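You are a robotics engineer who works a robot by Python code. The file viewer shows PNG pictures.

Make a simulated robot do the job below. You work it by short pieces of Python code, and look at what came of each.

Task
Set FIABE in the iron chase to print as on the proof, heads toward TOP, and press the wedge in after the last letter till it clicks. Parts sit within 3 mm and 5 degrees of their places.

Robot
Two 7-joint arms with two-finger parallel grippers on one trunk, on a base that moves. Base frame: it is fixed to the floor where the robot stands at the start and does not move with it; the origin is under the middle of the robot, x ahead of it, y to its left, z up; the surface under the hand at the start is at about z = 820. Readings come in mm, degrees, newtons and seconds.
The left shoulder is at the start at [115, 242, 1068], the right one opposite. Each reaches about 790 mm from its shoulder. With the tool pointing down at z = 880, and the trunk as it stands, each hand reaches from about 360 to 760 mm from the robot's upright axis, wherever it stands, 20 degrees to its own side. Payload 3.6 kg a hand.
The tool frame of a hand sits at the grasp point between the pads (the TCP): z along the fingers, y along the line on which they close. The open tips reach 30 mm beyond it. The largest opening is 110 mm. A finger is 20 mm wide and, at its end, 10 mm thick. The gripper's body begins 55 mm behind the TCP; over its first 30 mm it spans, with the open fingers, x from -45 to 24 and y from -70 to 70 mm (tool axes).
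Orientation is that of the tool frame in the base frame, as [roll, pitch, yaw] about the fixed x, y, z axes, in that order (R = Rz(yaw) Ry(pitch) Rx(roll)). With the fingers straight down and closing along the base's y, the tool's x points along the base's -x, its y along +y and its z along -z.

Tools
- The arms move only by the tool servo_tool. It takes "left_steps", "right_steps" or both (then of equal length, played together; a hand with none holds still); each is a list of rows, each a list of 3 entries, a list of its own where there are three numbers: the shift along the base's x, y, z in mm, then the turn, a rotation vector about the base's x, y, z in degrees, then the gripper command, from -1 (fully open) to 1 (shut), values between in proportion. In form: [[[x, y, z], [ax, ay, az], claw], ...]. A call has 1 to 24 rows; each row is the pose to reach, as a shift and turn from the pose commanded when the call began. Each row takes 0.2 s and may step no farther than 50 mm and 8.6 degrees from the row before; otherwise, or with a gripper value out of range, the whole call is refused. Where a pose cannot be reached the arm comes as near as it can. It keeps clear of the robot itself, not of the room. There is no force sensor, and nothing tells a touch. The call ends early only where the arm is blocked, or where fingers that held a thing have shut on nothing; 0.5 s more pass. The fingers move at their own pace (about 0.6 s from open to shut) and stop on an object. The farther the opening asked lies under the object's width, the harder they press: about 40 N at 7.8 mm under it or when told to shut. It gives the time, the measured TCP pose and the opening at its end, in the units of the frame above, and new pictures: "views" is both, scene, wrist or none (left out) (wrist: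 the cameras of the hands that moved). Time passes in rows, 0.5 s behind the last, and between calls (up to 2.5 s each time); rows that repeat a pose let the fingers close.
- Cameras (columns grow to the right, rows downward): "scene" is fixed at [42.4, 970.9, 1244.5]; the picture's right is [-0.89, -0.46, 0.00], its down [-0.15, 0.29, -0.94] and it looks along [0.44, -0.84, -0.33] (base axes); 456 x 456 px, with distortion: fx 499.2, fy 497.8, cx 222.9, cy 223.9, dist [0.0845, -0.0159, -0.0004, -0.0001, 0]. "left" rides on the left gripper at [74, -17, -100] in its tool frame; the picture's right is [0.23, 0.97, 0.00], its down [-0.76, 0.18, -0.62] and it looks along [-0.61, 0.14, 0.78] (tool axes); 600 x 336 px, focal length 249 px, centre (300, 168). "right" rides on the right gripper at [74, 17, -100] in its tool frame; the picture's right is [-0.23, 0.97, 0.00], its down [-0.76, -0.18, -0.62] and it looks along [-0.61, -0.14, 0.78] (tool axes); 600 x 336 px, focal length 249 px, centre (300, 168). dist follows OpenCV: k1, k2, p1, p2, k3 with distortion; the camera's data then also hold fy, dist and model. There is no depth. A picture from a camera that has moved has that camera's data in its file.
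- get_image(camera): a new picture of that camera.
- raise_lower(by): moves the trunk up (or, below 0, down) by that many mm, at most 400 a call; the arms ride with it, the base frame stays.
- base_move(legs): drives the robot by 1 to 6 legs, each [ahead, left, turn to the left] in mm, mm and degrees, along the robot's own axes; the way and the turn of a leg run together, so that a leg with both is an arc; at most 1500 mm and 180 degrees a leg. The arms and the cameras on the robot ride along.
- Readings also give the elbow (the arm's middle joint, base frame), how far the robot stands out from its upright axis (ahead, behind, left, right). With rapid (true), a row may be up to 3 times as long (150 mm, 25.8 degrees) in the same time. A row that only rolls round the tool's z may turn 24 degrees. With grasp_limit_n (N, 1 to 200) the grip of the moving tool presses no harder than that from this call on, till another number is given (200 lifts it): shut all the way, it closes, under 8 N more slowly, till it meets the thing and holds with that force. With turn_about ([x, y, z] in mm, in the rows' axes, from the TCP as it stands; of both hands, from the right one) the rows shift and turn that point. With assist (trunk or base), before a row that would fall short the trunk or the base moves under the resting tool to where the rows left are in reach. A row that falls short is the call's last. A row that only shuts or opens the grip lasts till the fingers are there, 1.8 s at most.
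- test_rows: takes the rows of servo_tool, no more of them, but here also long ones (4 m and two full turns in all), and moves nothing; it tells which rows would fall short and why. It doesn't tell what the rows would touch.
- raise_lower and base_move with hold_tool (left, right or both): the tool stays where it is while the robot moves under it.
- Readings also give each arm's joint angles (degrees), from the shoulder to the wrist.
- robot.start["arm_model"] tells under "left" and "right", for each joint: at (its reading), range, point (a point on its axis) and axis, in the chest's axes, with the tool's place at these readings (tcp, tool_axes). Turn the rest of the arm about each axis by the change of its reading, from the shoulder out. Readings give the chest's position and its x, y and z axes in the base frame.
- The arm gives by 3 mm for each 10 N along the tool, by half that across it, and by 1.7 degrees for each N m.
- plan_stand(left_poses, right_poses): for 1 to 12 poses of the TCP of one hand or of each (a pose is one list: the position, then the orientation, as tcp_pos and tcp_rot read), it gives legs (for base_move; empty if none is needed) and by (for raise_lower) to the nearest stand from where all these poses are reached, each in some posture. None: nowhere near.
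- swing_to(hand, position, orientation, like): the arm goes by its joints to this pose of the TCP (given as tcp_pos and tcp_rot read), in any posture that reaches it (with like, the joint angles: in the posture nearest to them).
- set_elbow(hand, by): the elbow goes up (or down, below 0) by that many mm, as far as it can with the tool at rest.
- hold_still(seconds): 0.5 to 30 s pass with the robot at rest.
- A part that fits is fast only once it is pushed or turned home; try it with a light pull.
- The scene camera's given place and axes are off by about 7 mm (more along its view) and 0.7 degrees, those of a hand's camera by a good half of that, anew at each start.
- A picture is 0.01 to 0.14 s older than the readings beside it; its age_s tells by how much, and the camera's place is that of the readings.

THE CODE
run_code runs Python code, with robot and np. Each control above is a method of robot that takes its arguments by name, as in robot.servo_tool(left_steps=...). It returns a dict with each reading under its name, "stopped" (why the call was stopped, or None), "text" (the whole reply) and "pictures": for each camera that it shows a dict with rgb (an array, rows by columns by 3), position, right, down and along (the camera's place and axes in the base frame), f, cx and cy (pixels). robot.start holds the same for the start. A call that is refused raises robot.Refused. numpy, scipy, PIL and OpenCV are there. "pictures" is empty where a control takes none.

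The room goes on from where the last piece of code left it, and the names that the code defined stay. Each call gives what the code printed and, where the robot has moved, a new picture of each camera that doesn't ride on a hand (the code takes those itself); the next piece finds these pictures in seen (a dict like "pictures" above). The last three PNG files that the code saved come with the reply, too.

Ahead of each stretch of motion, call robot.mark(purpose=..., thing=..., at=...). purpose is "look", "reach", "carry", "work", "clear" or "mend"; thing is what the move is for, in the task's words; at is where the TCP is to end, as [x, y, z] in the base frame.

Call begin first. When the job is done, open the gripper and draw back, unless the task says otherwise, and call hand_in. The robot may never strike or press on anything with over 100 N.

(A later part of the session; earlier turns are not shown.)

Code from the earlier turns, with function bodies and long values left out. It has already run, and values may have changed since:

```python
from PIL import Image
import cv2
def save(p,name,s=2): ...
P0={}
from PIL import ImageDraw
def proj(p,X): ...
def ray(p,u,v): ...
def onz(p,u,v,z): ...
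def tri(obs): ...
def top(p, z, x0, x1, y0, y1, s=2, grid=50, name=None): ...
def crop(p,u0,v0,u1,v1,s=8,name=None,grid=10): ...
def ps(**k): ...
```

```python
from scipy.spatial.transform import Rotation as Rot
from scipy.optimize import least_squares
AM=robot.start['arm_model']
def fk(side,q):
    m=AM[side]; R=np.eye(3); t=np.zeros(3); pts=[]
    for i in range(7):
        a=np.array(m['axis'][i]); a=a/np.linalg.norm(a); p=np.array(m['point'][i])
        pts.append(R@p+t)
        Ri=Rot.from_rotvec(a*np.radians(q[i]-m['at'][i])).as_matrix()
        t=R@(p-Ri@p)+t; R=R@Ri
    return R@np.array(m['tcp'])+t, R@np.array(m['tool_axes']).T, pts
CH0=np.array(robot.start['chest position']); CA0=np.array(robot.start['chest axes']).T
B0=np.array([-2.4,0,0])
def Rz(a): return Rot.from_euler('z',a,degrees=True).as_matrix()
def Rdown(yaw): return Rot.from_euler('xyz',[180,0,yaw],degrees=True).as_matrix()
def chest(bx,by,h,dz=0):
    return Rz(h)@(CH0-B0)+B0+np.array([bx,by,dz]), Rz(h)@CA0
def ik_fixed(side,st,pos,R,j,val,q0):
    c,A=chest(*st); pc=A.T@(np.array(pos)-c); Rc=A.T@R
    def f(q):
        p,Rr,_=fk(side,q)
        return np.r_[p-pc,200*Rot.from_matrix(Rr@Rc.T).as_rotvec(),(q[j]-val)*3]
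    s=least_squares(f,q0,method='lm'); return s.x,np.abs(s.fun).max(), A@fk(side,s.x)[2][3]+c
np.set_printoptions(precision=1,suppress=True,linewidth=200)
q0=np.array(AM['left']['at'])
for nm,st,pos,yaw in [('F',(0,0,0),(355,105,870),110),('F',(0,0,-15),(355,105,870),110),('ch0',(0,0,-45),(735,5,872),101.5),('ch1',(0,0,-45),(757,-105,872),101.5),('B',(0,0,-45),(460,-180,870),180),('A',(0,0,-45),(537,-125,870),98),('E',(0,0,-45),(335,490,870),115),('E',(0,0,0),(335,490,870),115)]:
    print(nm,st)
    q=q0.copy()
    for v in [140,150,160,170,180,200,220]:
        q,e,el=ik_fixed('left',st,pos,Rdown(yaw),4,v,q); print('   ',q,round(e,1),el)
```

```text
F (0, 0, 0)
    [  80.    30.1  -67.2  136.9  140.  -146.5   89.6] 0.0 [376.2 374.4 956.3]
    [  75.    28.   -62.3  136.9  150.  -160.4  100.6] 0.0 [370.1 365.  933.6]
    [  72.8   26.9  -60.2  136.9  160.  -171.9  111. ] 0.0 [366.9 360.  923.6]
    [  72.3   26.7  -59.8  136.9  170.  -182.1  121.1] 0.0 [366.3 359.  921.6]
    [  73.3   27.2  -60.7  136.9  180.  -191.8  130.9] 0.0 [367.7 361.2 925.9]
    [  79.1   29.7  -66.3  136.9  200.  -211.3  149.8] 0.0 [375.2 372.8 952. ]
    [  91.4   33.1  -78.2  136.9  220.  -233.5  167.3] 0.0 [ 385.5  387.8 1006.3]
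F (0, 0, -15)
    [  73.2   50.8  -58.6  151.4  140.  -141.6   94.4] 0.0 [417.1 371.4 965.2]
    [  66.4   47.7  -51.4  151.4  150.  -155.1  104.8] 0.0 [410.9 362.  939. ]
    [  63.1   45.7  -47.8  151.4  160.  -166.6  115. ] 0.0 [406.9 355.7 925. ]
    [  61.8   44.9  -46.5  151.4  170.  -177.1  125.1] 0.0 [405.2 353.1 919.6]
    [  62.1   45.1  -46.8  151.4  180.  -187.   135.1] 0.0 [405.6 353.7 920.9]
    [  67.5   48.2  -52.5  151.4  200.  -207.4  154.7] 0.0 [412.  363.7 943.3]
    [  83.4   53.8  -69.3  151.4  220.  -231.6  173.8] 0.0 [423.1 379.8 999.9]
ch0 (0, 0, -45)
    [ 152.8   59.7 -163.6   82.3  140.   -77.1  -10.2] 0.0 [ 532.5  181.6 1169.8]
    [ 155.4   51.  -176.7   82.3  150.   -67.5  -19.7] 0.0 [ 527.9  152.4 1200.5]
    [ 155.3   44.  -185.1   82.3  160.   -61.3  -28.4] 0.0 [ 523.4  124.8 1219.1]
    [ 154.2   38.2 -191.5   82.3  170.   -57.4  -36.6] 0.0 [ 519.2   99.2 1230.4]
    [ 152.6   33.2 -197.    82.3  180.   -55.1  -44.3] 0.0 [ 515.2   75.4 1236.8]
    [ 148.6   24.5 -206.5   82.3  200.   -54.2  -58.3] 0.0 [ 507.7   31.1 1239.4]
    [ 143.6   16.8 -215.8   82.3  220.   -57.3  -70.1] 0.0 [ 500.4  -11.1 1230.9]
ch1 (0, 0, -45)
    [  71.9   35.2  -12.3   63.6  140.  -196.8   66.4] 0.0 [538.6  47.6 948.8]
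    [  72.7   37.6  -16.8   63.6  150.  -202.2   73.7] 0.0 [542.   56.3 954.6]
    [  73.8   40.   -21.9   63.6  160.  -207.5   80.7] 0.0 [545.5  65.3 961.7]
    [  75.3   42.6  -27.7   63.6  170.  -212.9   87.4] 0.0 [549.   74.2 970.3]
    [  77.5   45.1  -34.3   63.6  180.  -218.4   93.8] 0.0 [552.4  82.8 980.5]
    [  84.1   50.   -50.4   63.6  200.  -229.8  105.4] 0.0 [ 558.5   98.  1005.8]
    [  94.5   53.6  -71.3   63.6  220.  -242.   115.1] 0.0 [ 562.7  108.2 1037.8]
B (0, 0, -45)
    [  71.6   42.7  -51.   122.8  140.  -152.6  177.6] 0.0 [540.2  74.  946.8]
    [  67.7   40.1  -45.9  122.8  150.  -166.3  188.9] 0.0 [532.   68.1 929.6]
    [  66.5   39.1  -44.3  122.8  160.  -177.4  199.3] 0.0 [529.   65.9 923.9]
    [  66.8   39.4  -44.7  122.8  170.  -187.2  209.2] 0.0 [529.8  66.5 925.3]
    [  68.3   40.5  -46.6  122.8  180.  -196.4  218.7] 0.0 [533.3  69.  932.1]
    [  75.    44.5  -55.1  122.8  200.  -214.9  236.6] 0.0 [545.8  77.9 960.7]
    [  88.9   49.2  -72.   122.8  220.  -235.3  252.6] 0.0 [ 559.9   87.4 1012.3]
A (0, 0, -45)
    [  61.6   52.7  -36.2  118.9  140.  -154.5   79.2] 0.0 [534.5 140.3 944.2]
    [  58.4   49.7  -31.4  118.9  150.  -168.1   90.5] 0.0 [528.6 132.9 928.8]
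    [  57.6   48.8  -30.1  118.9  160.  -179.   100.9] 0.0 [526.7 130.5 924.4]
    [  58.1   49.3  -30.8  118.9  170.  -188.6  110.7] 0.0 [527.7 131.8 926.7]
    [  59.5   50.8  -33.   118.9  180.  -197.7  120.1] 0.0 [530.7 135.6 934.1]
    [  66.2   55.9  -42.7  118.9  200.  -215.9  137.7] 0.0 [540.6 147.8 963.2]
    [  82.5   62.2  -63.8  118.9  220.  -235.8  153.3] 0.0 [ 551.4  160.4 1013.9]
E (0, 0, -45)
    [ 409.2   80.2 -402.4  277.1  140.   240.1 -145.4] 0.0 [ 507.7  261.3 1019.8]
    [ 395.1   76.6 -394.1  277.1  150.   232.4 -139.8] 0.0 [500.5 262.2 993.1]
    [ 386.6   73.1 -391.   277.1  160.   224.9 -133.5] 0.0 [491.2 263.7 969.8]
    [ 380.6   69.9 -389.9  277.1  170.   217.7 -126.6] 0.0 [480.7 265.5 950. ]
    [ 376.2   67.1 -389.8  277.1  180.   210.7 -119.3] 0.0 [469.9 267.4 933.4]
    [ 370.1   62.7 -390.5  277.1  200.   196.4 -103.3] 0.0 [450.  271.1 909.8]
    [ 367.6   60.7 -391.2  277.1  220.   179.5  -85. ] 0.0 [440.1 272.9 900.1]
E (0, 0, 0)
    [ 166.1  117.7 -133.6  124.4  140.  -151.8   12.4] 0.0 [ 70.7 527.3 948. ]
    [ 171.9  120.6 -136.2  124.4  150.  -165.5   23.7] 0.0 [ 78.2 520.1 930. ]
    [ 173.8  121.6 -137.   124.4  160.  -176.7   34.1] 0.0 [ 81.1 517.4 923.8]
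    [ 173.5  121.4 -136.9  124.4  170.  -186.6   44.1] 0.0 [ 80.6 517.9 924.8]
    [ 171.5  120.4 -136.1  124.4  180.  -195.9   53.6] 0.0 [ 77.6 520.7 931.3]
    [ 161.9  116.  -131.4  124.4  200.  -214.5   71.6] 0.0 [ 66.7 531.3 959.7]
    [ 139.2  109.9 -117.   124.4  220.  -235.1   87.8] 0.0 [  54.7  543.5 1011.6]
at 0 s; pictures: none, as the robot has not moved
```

```python
def un(a): a=np.array(a,float); return a/np.linalg.norm(a)
def rv(a,deg): return Rot.from_rotvec(a*np.radians(deg)).as_matrix()
def sub1(a,p,q):
    p=p-a*(a@p); q=q-a*(a@q); return np.degrees(np.arctan2(a@np.cross(p,q),p@q))
def sub2(a1,a2,p,q):
    c=a1@a2; al=(c*(a2@p)-a1@q)/(c*c-1); be=(c*(a1@q)-a2@p)/(c*c-1); cr=np.cross(a1,a2)
    g2=(p@p-al*al-be*be-2*al*be*c)/(cr@cr)
    if g2<0: return []
    out=[]
    for g in (np.sqrt(g2),-np.sqrt(g2)):
        z=al*a1+be*a2+g*cr; out.append((sub1(a1,z,q),sub1(a2,p,z)))
    return out
def three(ax,R):
    out=[]
    for t1,t2 in sub2(ax[0],ax[1],ax[2],R@ax[2]):
        R3=(rv(ax[0],t1)@rv(ax[1],t2)).T@R; v=un(np.cross(ax[2],ax[1])); out.append((t1,t2,sub1(ax[2],v,R3@v)))
    return out
wrap=lambda a:(np.asarray(a)+180)%360-180
def ik_all(side,cA,pos,R,step=6):
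    c,A=cA; m=AM[side]; ax=[un(a) for a in m['axis']]; P=np.array(m['point']); at=np.array(m['at']); rg=np.array(m['range'])
    S,E,W=P[1],P[3],P[5]; R0=np.array(m['tool_axes']).T
    Rd=A.T@R@R0.T; Wt=A.T@(np.array(pos)-c)+Rd@(W-np.array(m['tcp'])); D=np.linalg.norm(Wt-S)
    qs=np.linspace(11,144,134); ds=np.array([np.linalg.norm(rv(ax[3],q-at[3])@(W-E)+E-S) for q in qs])
    if D>ds.max() or D<ds.min(): return D,[]
    q4=np.interp(-D,-ds,qs); R4=rv(ax[3],q4-at[3]); w=un(R4@(W-E)+E-S); t=un(Wt-S)
    Ra=rv(un(np.cross(w,t)),np.degrees(np.arccos(w@t))); out=[]
    for sw in range(0,360,step):
        Rs=rv(t,sw)@Ra
        for a in three(ax[:3],Rs):
            qa=wrap(at[:3]+a)
            if np.any(qa<rg[:3,0]) or np.any(qa>rg[:3,1]): continue
            for b in three(ax[4:],(Rs@R4).T@Rd):
                q=np.r_[qa,q4,wrap(at[4:]+b)]
                if np.all(q>=rg[:,0]) and np.all(q<=rg[:,1]): out.append((q,A@(Rs@(E-S)+S)+c))
    return D,out
def rep(nm,side,st,pos,yaw):
    D,o=ik_all(side,chest(*st),pos,Rdown(yaw)); print(nm,side,st,yaw,'D',round(D))
    for sg in (-1,1):
        s=sorted([x for x in o if np.sign(x[0][5])==sg],key=lambda x:x[1][2])
        if s: print('   ',sg,len(s),'low',s[0][0].round(),s[0][1].round(),'high',s[-1][0].round(),s[-1][1].round())
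for nm,st,pos,yaw in [('F',(0,0,0),(355,105,870),110),('ch0',(0,0,-45),(735,5,872),101.5),('ch1',(0,0,-45),(757,-105,872),101.5),('ch1',(0,0,-45),(745,-40,872),-78.5),('B',(0,0,-45),(460,-180,870),180),('A',(0,0,-45),(537,-125,870),98),('A',(0,0,-45),(537,-125,870),-82),('E',(0,0,-45),(335,490,870),115),('E',(0,0,-45),(335,490,870),-65),('E',(0,0,0),(335,490,870),115)]:
    rep(nm,'left',st,pos,yaw)
```

```text
F left (0, 0, 0) 110 D 276
    -1 18 low [  78.   29.  -65.  137.  144. -152.   94.] [374. 370. 946.] high [ 162.    2. -145.  137.  133.  -29.   18.] [ 309.  236. 1314.]
    1 12 low [  78.   29.  -65.  137. -163.  152.  147.] [374. 370. 946.] high [ 158.    7. -142.  137.  -71.   35. -172.] [ 322.  259. 1303.]
ch0 left (0, 0, -45) 101.5 D 490
    -1 41 low [  79.    4.   56.   82.   18. -162.  -30.] [485. -80. 943.] high [ 143.   16.  143.   82. -138.  -58.  -71.] [ 500.  -15. 1229.]
    1 40 low [ 79.   4.  56.  82.  53. 162.   5.] [485. -80. 943.] high [-26. 143. -13.  82. -37.  57. 111.] [ 518.   91. 1233.]
ch1 left (0, 0, -45) 101.5 D 541
    -1 46 low [  72.   37.  -15.   64.  107. -159.   32.] [541.  54. 953.] high [ 132.    8.  146.   64. -129.  -71.  -55.] [ 497.  -70. 1184.]
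    1 44 low [ 72.  37. -15.  64. 147. 159.  72.] [541.  54. 953.] high [132.   8. 146.  64.  12.  71.  86.] [ 497.  -70. 1184.]
ch1 left (0, 0, -45) -78.5 D 510
    -1 34 low [  64.   50.  -17.   76.  120. -158. -145.] [539. 130. 950.] high [ 140.   14.  146.   76. -137.  -62.  116.] [ 500.  -35. 1215.]
    1 43 low [  64.   50.  -17.   76.  163.  158. -103.] [539. 130. 950.] high [-32. 147.  -8.  76. -36.  60. -68.] [ 524.   61. 1220.]
B left (0, 0, -45) 180 D 339
    -1 18 low [  78.   46.  -59.  123.  133. -139.  169.] [550.  81. 973.] high [ 149.   32. -146.  123.  127.  -58.  125.] [ 511.   42. 1238.]
    1 18 low [  78.   46.  -59.  123. -154.  139. -118.] [550.  81. 973.] high [ 149.   32. -146.  123.  -84.   58.  -86.] [ 511.   42. 1238.]
A left (0, 0, -45) 98 D 356
    -1 19 low [  60.   51.  -33.  119.  145. -161.   85.] [531. 136. 935.] high [-22. 144.  16. 119. 133. -52.  19.] [ 503.   86. 1255.]
    1 11 low [  65.   55.  -41.  119. -163.  147.  135.] [539. 146. 957.] high [-22. 144.  16. 119. -75.  52. 172.] [ 503.   86. 1255.]
A left (0, 0, -45) -82 D 356
    -1 19 low [  60.   51.  -33.  119.  145. -161.  -95.] [531. 136. 935.] high [ -22.  144.   16.  119.  133.  -52. -161.] [ 503.   86. 1255.]
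    1 18 low [  65.   55.  -41.  119. -163.  147.  -45.] [539. 146. 957.] high [-22. 144.  16. 119. -75.  52.  -8.] [ 503.   86. 1255.]
E left (0, 0, -45) 115 D 411
    -1 21 low [ -48.   10.  107.  105.  137. -158.  -25.] [117. 341. 942.] high [  35.  142. -133.  105. -155.  -40. -145.] [ 329.  303. 1281.]
    1 27 low [ 40.  62. 131. 105.  45. 155. -79.] [478. 266. 946.] high [  40.  145. -132.  105.   -6.   39.   23.] [ 306.  308. 1283.]
E left (0, 0, -45) -65 D 411
    -1 28 low [ -48.   10.  107.  105.  137. -158.  155.] [117. 341. 942.] high [  35.  142. -133.  105. -155.  -40.   35.] [ 329.  303. 1281.]
    1 25 low [ 40.  62. 131. 105.  45. 155. 101.] [478. 266. 946.] high [  40.  145. -132.  105.   -6.   39. -157.] [ 306.  308. 1283.]
E left (0, 0, 0) 115 D 332
    -1 41 low [  81.   -7.   73.  124.  -11. -154. -111.] [403. 233. 945.] high [ 170.   21.  135.  124. -162.  -27. -117.] [ 257.  374. 1314.]
    1 41 low [ 81.  -7.  73. 124.  39. 154. -61.] [403. 233. 945.] high [170.  21. 135. 124.   4.  27.  50.] [ 257.  374. 1314.]
at 0 s; pictures: none, as the robot has not moved
```

```python
S=robot.start
def tr(side,pos,dyaw):
    d=(np.array(pos)-np.array(S[side+'_tcp_pos'])).tolist()
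    r=robot.test_rows(**{side+'_steps':[[d,[0,0,dyaw],0]]}); print(side,pos,dyaw,'->',r['text'])
tr('left',[735,5,872],-78.5)
tr('right',[745,-45,872],-78.5)
tr('right',[757,-105,872],-78.5)
tr('left',[355,105,868],-70)
tr('left',[335,490,868],-65)
tr('left',[335,490,868],-245)
tr('left',[690,100,868],-65)
tr('left',[720,100,868],-65)
tr('left',[750,100,868],-65)
```

```text
left [735, 5, 872] -78.5 -> left hand would fall short: row 1 (row 1: the arm is stretched; short by 71.0 mm and 14.0 degrees; no clear posture reaches the last pose from here; it does with the base 100.0 mm ahead and 0.0 to the left and the trunk moved by -150.0; with assist the robot looks for a place from which the rows are in reach)
right [745, -45, 872] -78.5 -> right hand would fall short: row 1 (row 1: the arm is stretched; short by 65.0 mm and 12.0 degrees; no clear posture reaches the last pose from here; it does with the base 100.0 mm ahead and 0.0 to the left and the trunk moved by -150.0; with assist the robot looks for a place from which the rows are in reach)
right [757, -105, 872] -78.5 -> right hand would fall short: row 1 (row 1: the arm is stretched; short by 61.0 mm and 11.0 degrees; no clear posture reaches the last pose from here; it does with the base 100.0 mm ahead and 0.0 to the left; it does with the tool turned by [6.0, -29.0, 0.0] degrees about the base axes; with assist the robot looks for a place from which the rows are in reach)
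left [355, 105, 868] -70 -> every row is in reach
left [335, 490, 868] -65 -> every row is in reach
left [335, 490, 868] -245 -> every row is in reach
left [690, 100, 868] -65 -> every row is in reach
left [720, 100, 868] -65 -> left hand would fall short: row 1 (row 1: the arm is stretched; short by 21.0 mm and 4.0 degrees; the last pose is in reach with the trunk moved by -50.0 mm; with assist the robot looks for a place from which the rows are in reach)
left [750, 100, 868] -65 -> left hand would fall short: row 1 (row 1: the arm is stretched; short by 56.0 mm and 9.0 degrees; the last pose is in reach with the trunk moved by -150.0 mm; with assist the robot looks for a place from which the rows are in reach)
at 0 s; pictures: scene
```

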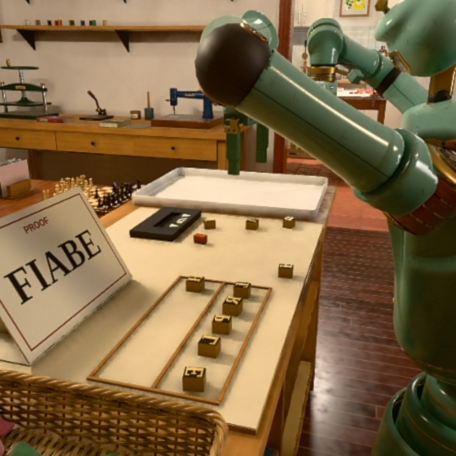

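```python
ps_=P0['scene']
def edge(p,a,b,z):
    A=onz(p,*a,z);B=onz(p,*b,z);d=B-A; print(A,B,'len',round(np.linalg.norm(d),1),'ang',round(np.degrees(np.arctan2(d[1],d[0])),1))
edge(ps_,(291.6,278),(277.8,277),820)   # F bottom edge
edge(ps_,(203,391.2),(182.5,390.2),820) # E
edge(ps_,(171.5,241),(129.8,236.6),820) # chase
edge(ps_,(214.8,228.2),(204.3,229),820) # I
S=robot.start
CMD={'p':np.array(S['left_tcp_pos'],float),'R':Rot.from_euler('xyz',S['left_tcp_rot'],degrees=True).as_matrix(),'g':-1.0,'yaw':180.1}
LOG=[]
def claw(w): return float(np.clip(1-w/55,-1,1))
def make_rows(pts,yaw=None,g=None,v=32,w=7.5,blend=25,nmin=2,yr=(0,1),gr=(0,0.6),Rt=None):
    P=[CMD['p']]+[np.array(q,float) for q in pts]
    path=[P[0]]
    for i in range(1,len(P)-1):
        a=P[i-1]-P[i]; b=P[i+1]-P[i]; ra=min(blend,0.5*np.linalg.norm(a)); rb=min(blend,0.5*np.linalg.norm(b))
        A=P[i]+un(a)*ra; B=P[i]+un(b)*rb
        path+=[(1-t)**2*A+2*t*(1-t)*P[i]+t*t*B for t in np.linspace(0,1,12)]
    path.append(P[-1]); path=np.array(path); s=np.r_[0,np.cumsum(np.linalg.norm(np.diff(path,axis=0),axis=1))]; L=s[-1]
    if yaw is None: yaw=CMD['yaw']
    dy=yaw-CMD['yaw']
    Rt=Rdown(yaw) if Rt is None else Rt
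    tilt=Rot.from_matrix(Rt@(Rz(dy)@CMD['R']).T).as_rotvec()
    for n in range(nmin,200):
        t=np.arange(n)+0.5; k=min(2.5,n/2); vel=np.minimum(1,np.minimum(t,n-t)/k); f=np.cumsum(vel)/vel.sum()
        fy=np.clip((f-yr[0])/(yr[1]-yr[0]),0,1)
        if np.diff(np.r_[0,f]).max()*L<=v and np.diff(np.r_[0,fy]).max()*abs(dy)<=w: break
    g1=CMD['g'] if g is None else g; rows=[]
    for a,b in zip(f,fy):
        p=np.array([np.interp(a*L,s,path[:,j]) for j in range(3)])-CMD['p']
        r=(Rot.from_rotvec(tilt*a)*Rot.from_euler('z',dy*b,degrees=True)).as_rotvec(degrees=True)
        gg=g1 if a>=gr[0] else CMD['g']
        rows.append([p.round(3).tolist(),r.round(4).tolist(),float(gg)])
    return rows,dict(p=P[-1],R=Rt,g=g1,yaw=yaw)
def status(r):
    print('t',r['clock'],'stop',r['stopped'],'tcp',r['left_tcp_pos'],r['left_tcp_rot'],'w',r['left_gripper_width'],'| cmd',CMD['p'].round(2),round(CMD['yaw'],2),'q',r['left_joint angles'],'el',r['left_elbow'],'base',r['robot x, y, heading'])
def go(pts,limit=None,test=False,**k):
    global S
    rows,end=make_rows(pts,**k)
    if test:
        print(len(rows),robot.test_rows(left_steps=rows)['text']); return
    assert len(rows)<=24,len(rows)
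    kw={} if limit is None else dict(grasp_limit_n=limit)
    S=robot.servo_tool(left_steps=rows,**kw); CMD.update(end); status(S)
    if S['stopped']: print(S['text'])
    return S
def snap(name,s=2):
    r=robot.get_image(camera='left'); p=r['pictures']['left']
    src=r if 'left_tcp_pos' in r else S
    p['tcp']=np.array(src['left_tcp_pos']); p['rot']=np.array(src['left_tcp_rot']); p['w']=src['left_gripper_width']; p['cmd']=dict(CMD); p['q']=src['left_joint angles']
    PIC[name]=p; save(p,'w.png',s); return p
PIC={}
p=snap('start'); print(p['tcp'],p['rot'],p['position'])
go([[362,110,930]],yaw=110,g=claw(50),test=True)
```

```text
[336.6 111.8 820. ] [362.3 120.2 820. ] len 27.1 ang 18.0
[320.5 492.9 820. ] [345.5 503.5 820. ] len 27.1 ang 22.9
[658.2  50.1 820. ] [763.5  71.3 820. ] len 107.4 ang 11.4
[610.5 -76.5 820. ] [631.1 -59.  820. ] len 27.1 ang 40.4
[ 428.2  137.2 1077.9] [ 179.9    0.1 -179.9] [ 354.8  120.4 1178. ]
12 every row is in reach
at 0 s; pictures: scene, w.png
```

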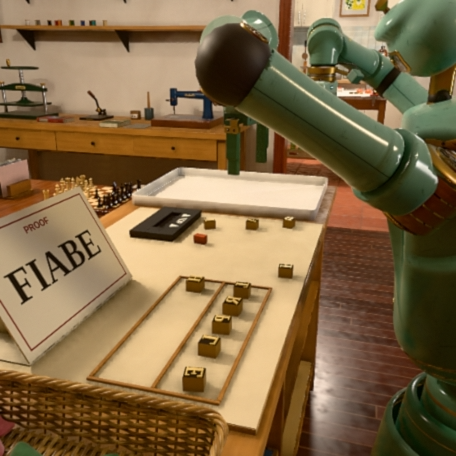

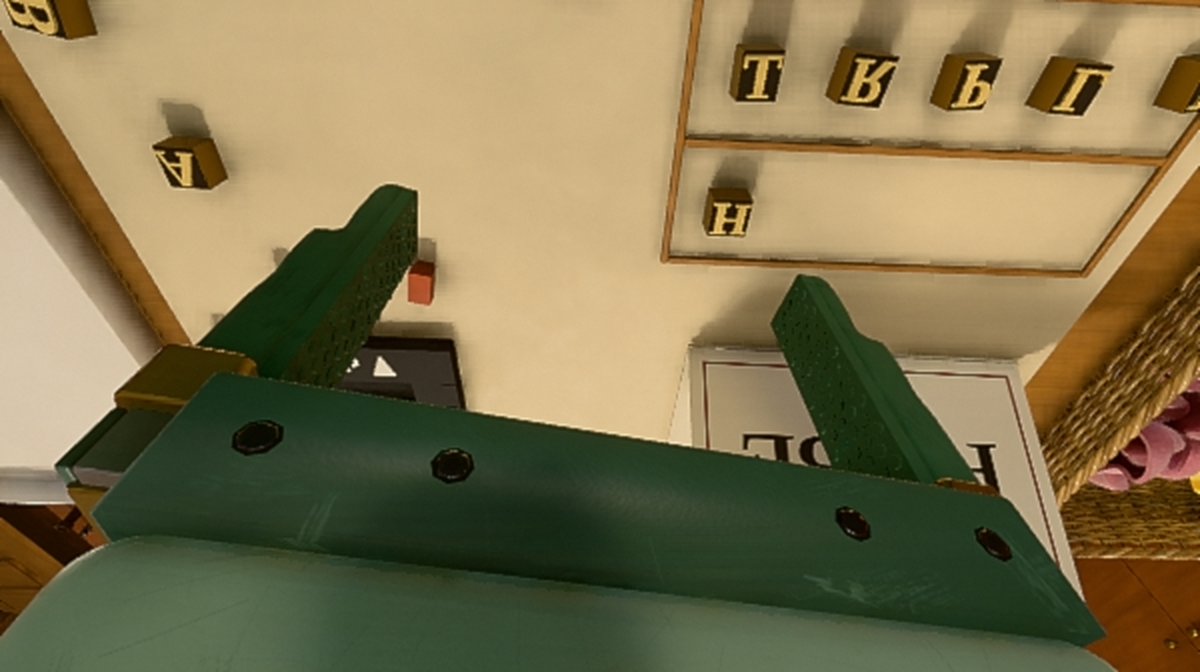

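```python
CMD['R']=Rdown(180); CMD['yaw']=180.0
robot.mark(purpose='reach',thing='letter F',at=[361,109,868])
go([[361,109,915]],yaw=108,g=claw(50))
p=snap('F1'); print(p['position'],p['along'],p['right'])
```

```text
t 3.1 stop None tcp [360.6, 109.3, 915.1] [179.9, 0.0, 107.9] w 49.8 | cmd [361. 109. 915.] 108 q [109.5, 34.9, -85.7, 135.7, 133.8, -112.7, 65.8] el [385.1, 397.2, 1090.7] base [-2.4, -0.0, 0.1]
[ 321.6  173.  1014.7] [ 0.3 -0.5 -0.8] [0.9 0.5 0. ]
at 3 s; pictures: scene, w.png
```

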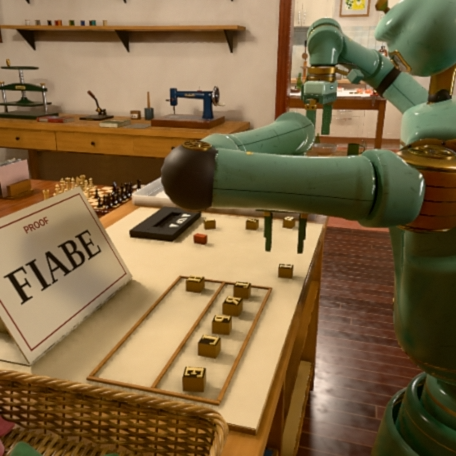

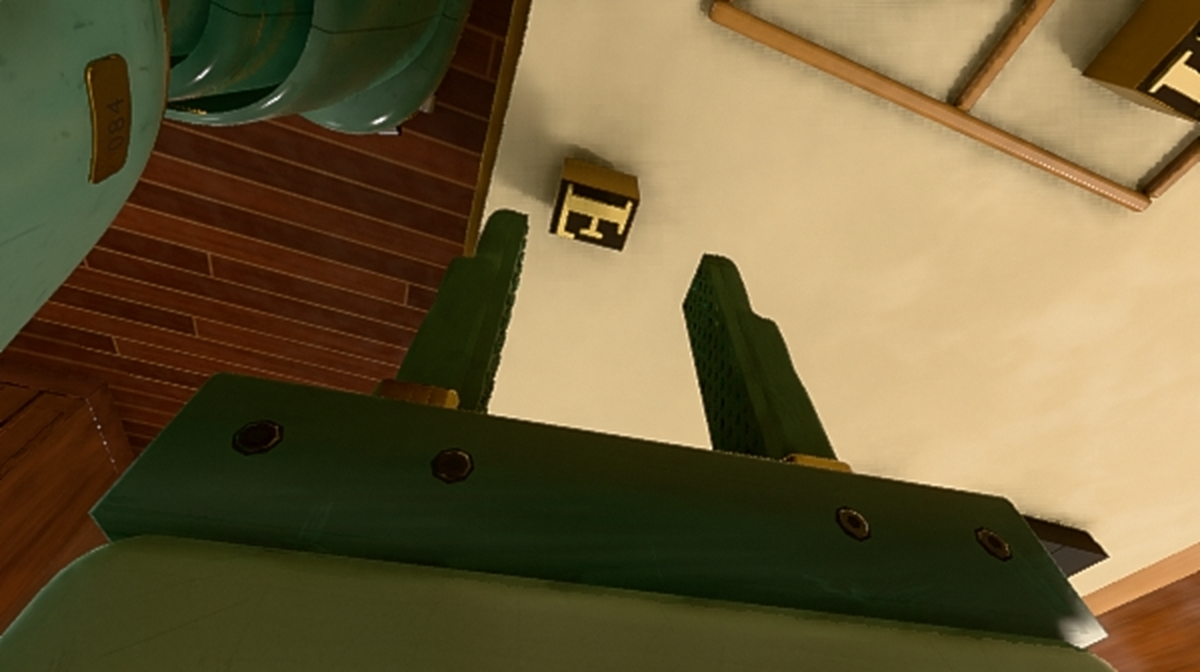

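```python
p=PIC['F1']
q=dict(p); q['rgb']=np.clip(255*(p['rgb']/255.)**0.6,0,255).astype(np.uint8)
top(q,150,-400,450,-500,300,1.2,name='a.png')
crop(p,225,60,400,215,7,'b.png')
crop(q,70,0,280,90,6,'c.png')
```

```text
at 3 s; pictures: a.png, b.png, c.png
```

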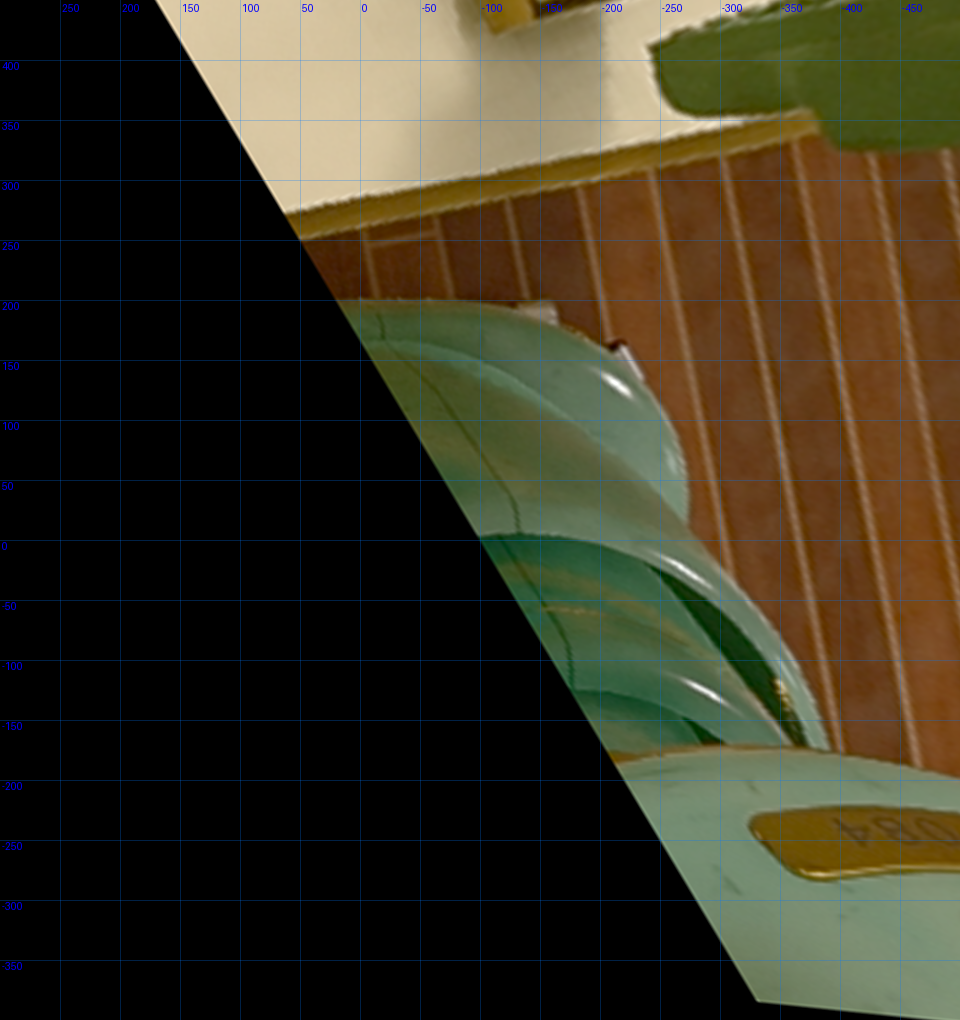

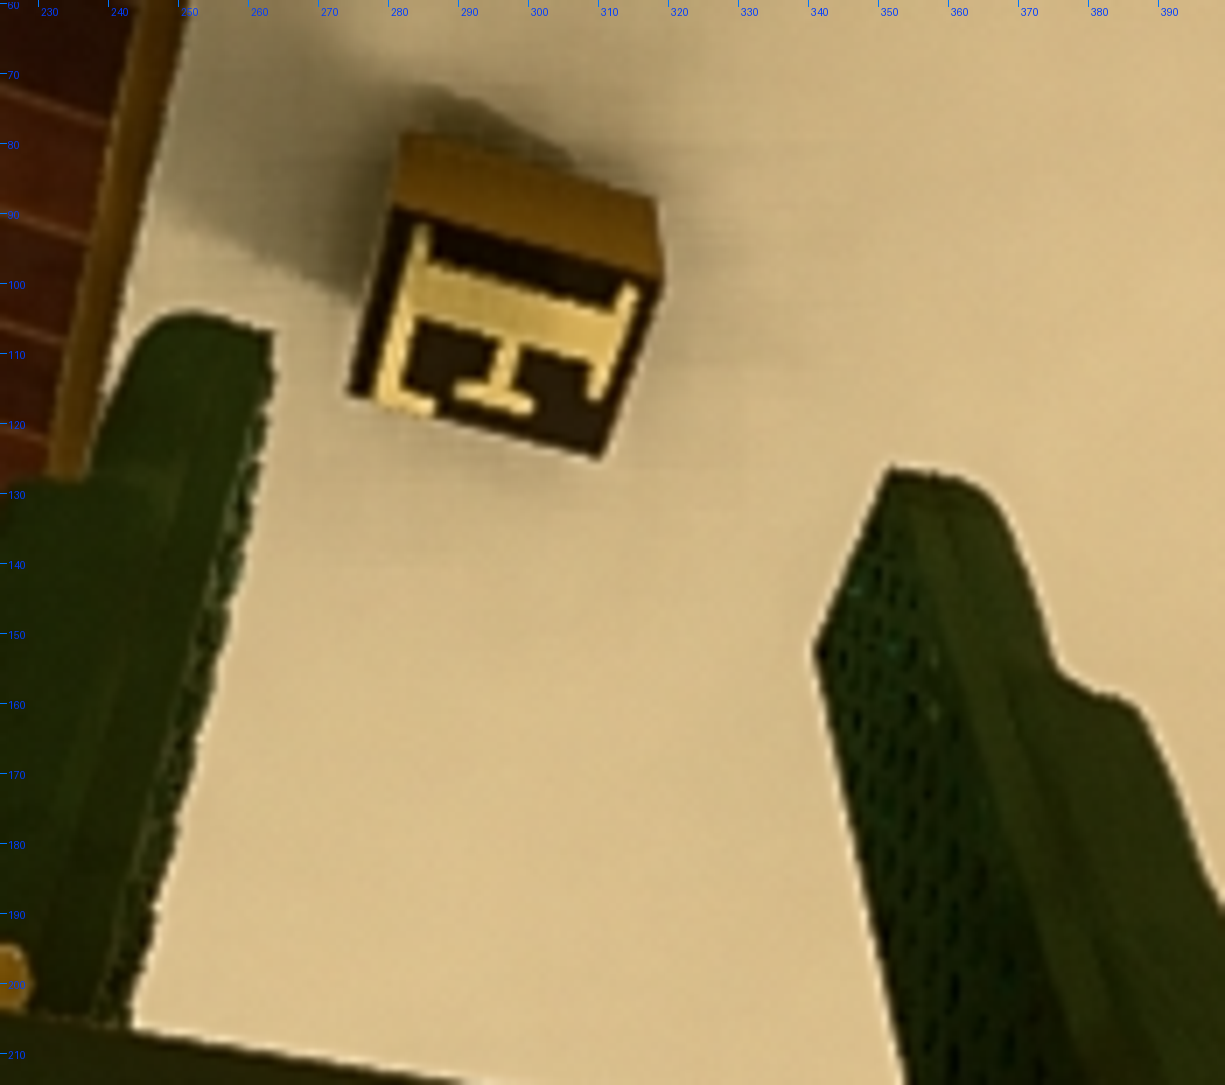

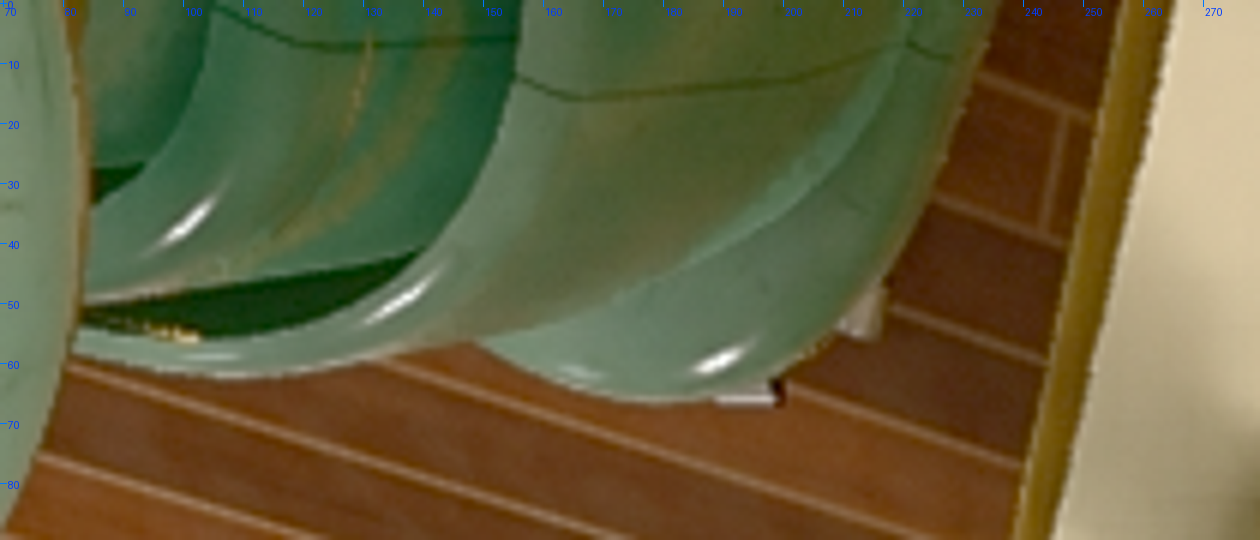

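```python
np.set_printoptions(precision=3,suppress=True,linewidth=200)
def Rtool(p): return Rot.from_euler('xyz',p['rot'],degrees=True).as_matrix()
def Rcam(p): return np.stack([p['right'],p['down'],p['along']],1)
for n in PIC:
    p=PIC[n]; R=Rtool(p); print(n,R.T@(p['position']-p['tcp'])); print((R.T@Rcam(p)).T.round(4))
    for sy in (-1,1):
        for sx in (1,-1):
            print(sx,sy,proj(p,p['tcp']+R@np.array([10*sx,sy*p['w']/2,30])))
crop(PIC['start'],170,80,230,160,12,'a.png')
crop(PIC['start'],370,125,440,205,12,'b.png')
crop(PIC['F1'],335,0,600,120,5,'c.png')
```

```text
start [  73.254  -16.497 -100.257]
[[ 0.227  0.974  0.002]
 [-0.763  0.178 -0.621]
 [-0.606  0.14   0.783]]
1 -1 [204.728  95.074]
-1 -1 [204.907 126.9  ]
1 1 [391.997 135.033]
-1 1 [378.198 160.871]
F1 [ 72.603 -17.36  -99.63 ]
[[ 0.227  0.974  0.   ]
 [-0.761  0.177 -0.624]
 [-0.607  0.141  0.782]]
1 -1 [261.334 105.919]
-1 -1 [256.962 136.125]
1 1 [346.285 124.034]
-1 1 [335.555 151.495]
at 3 s; pictures: a.png, b.png, c.png
```

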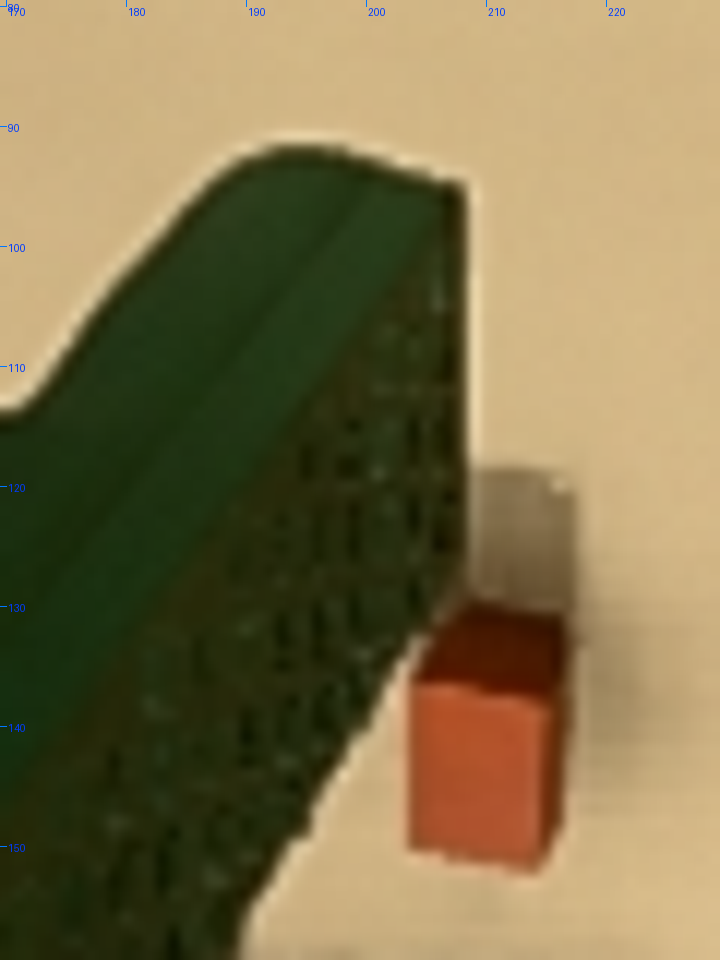

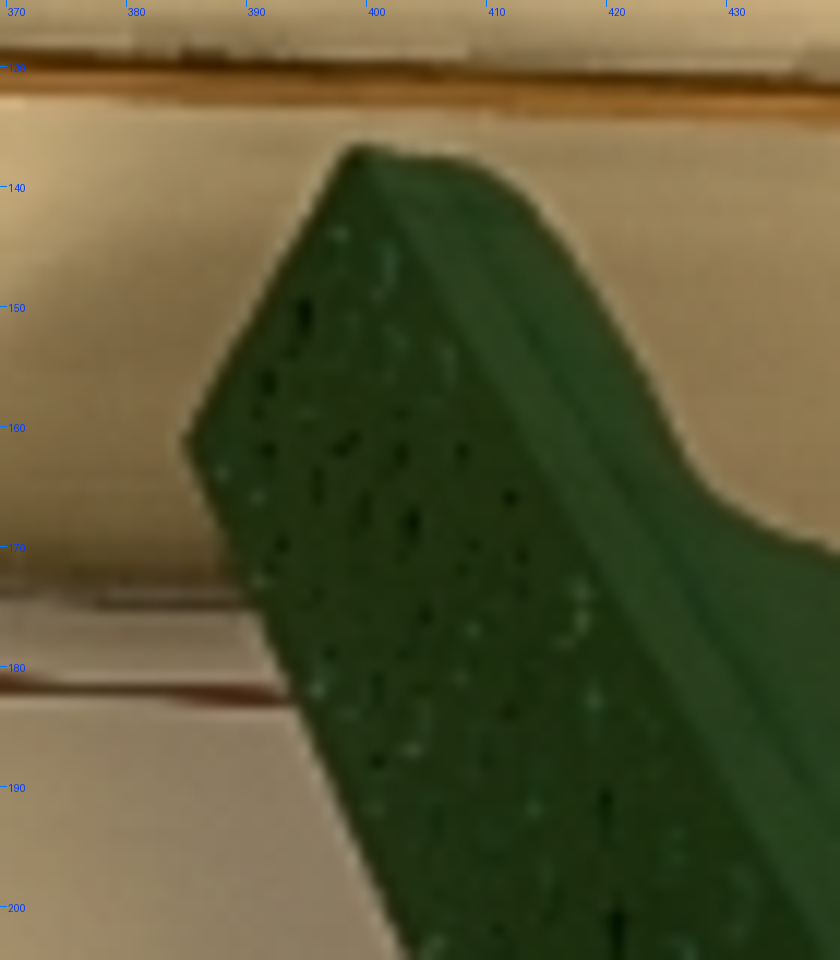

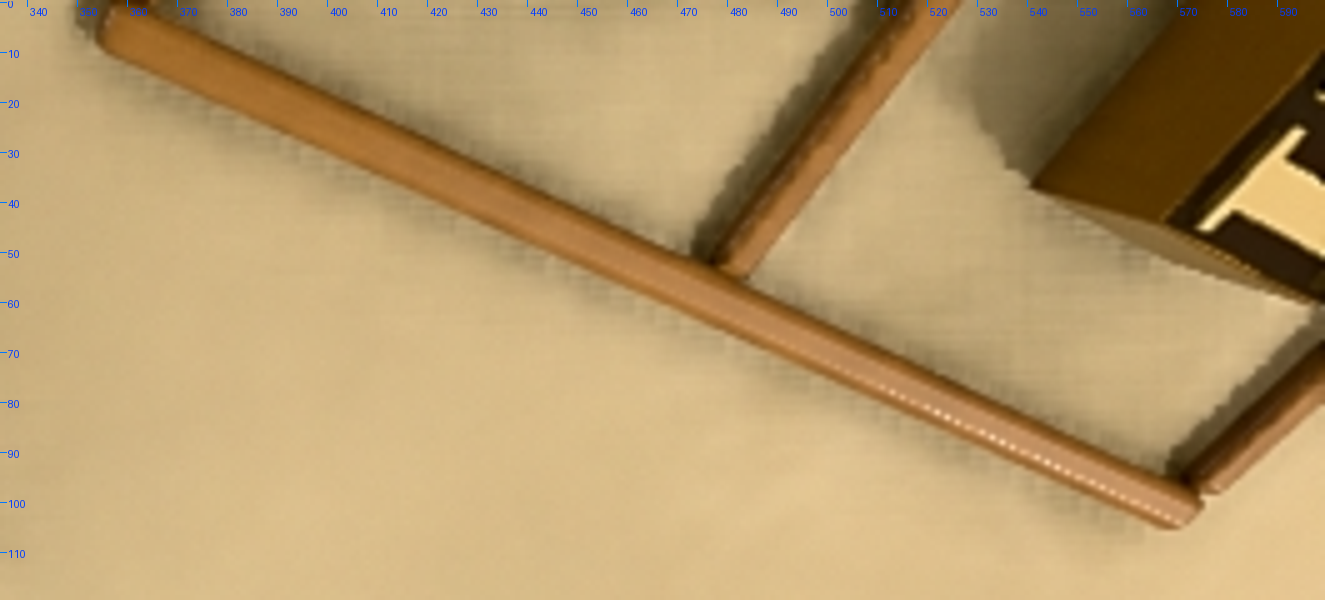

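```python
def mosaic(items,name,cols=3):
    ims=[crop(*it,grid=5) for it in items]; W=max(i.width for i in ims); H=max(i.height for i in ims)
    M=Image.new('RGB',(W*cols,H*(-(-len(ims)//cols))))
    for k,i in enumerate(ims): M.paste(i,((k%cols)*W,(k//cols)*H))
    M.save(name)
def gam(p,g=0.6):
    q=dict(p); q['rgb']=np.clip(255*(p['rgb']/255.)**g,0,255).astype(np.uint8); return q
st=PIC['start']; SC1=seen['scene']
mosaic([(st,340,80,390,130,10),(st,70,55,120,105,10),(st,355,10,405,60,10),(gam(st),190,160,240,210,10),(gam(PIC['F1']),508,250,558,300,10),(P0['right'],355,95,405,145,10)],'a.png')
mosaic([(SC1,260,235,310,285,10),(SC1,170,260,220,310,10),(st,320,100,370,150,10),(st,320,50,370,100,10),(P0['right'],310,50,360,100,10),(gam(P0['right']),355,170,405,220,10)],'b.png')
crop(PIC['F1'],265,70,330,135,16,'c.png',grid=5)
```

```text
at 3 s; pictures: a.png, b.png, c.png
```

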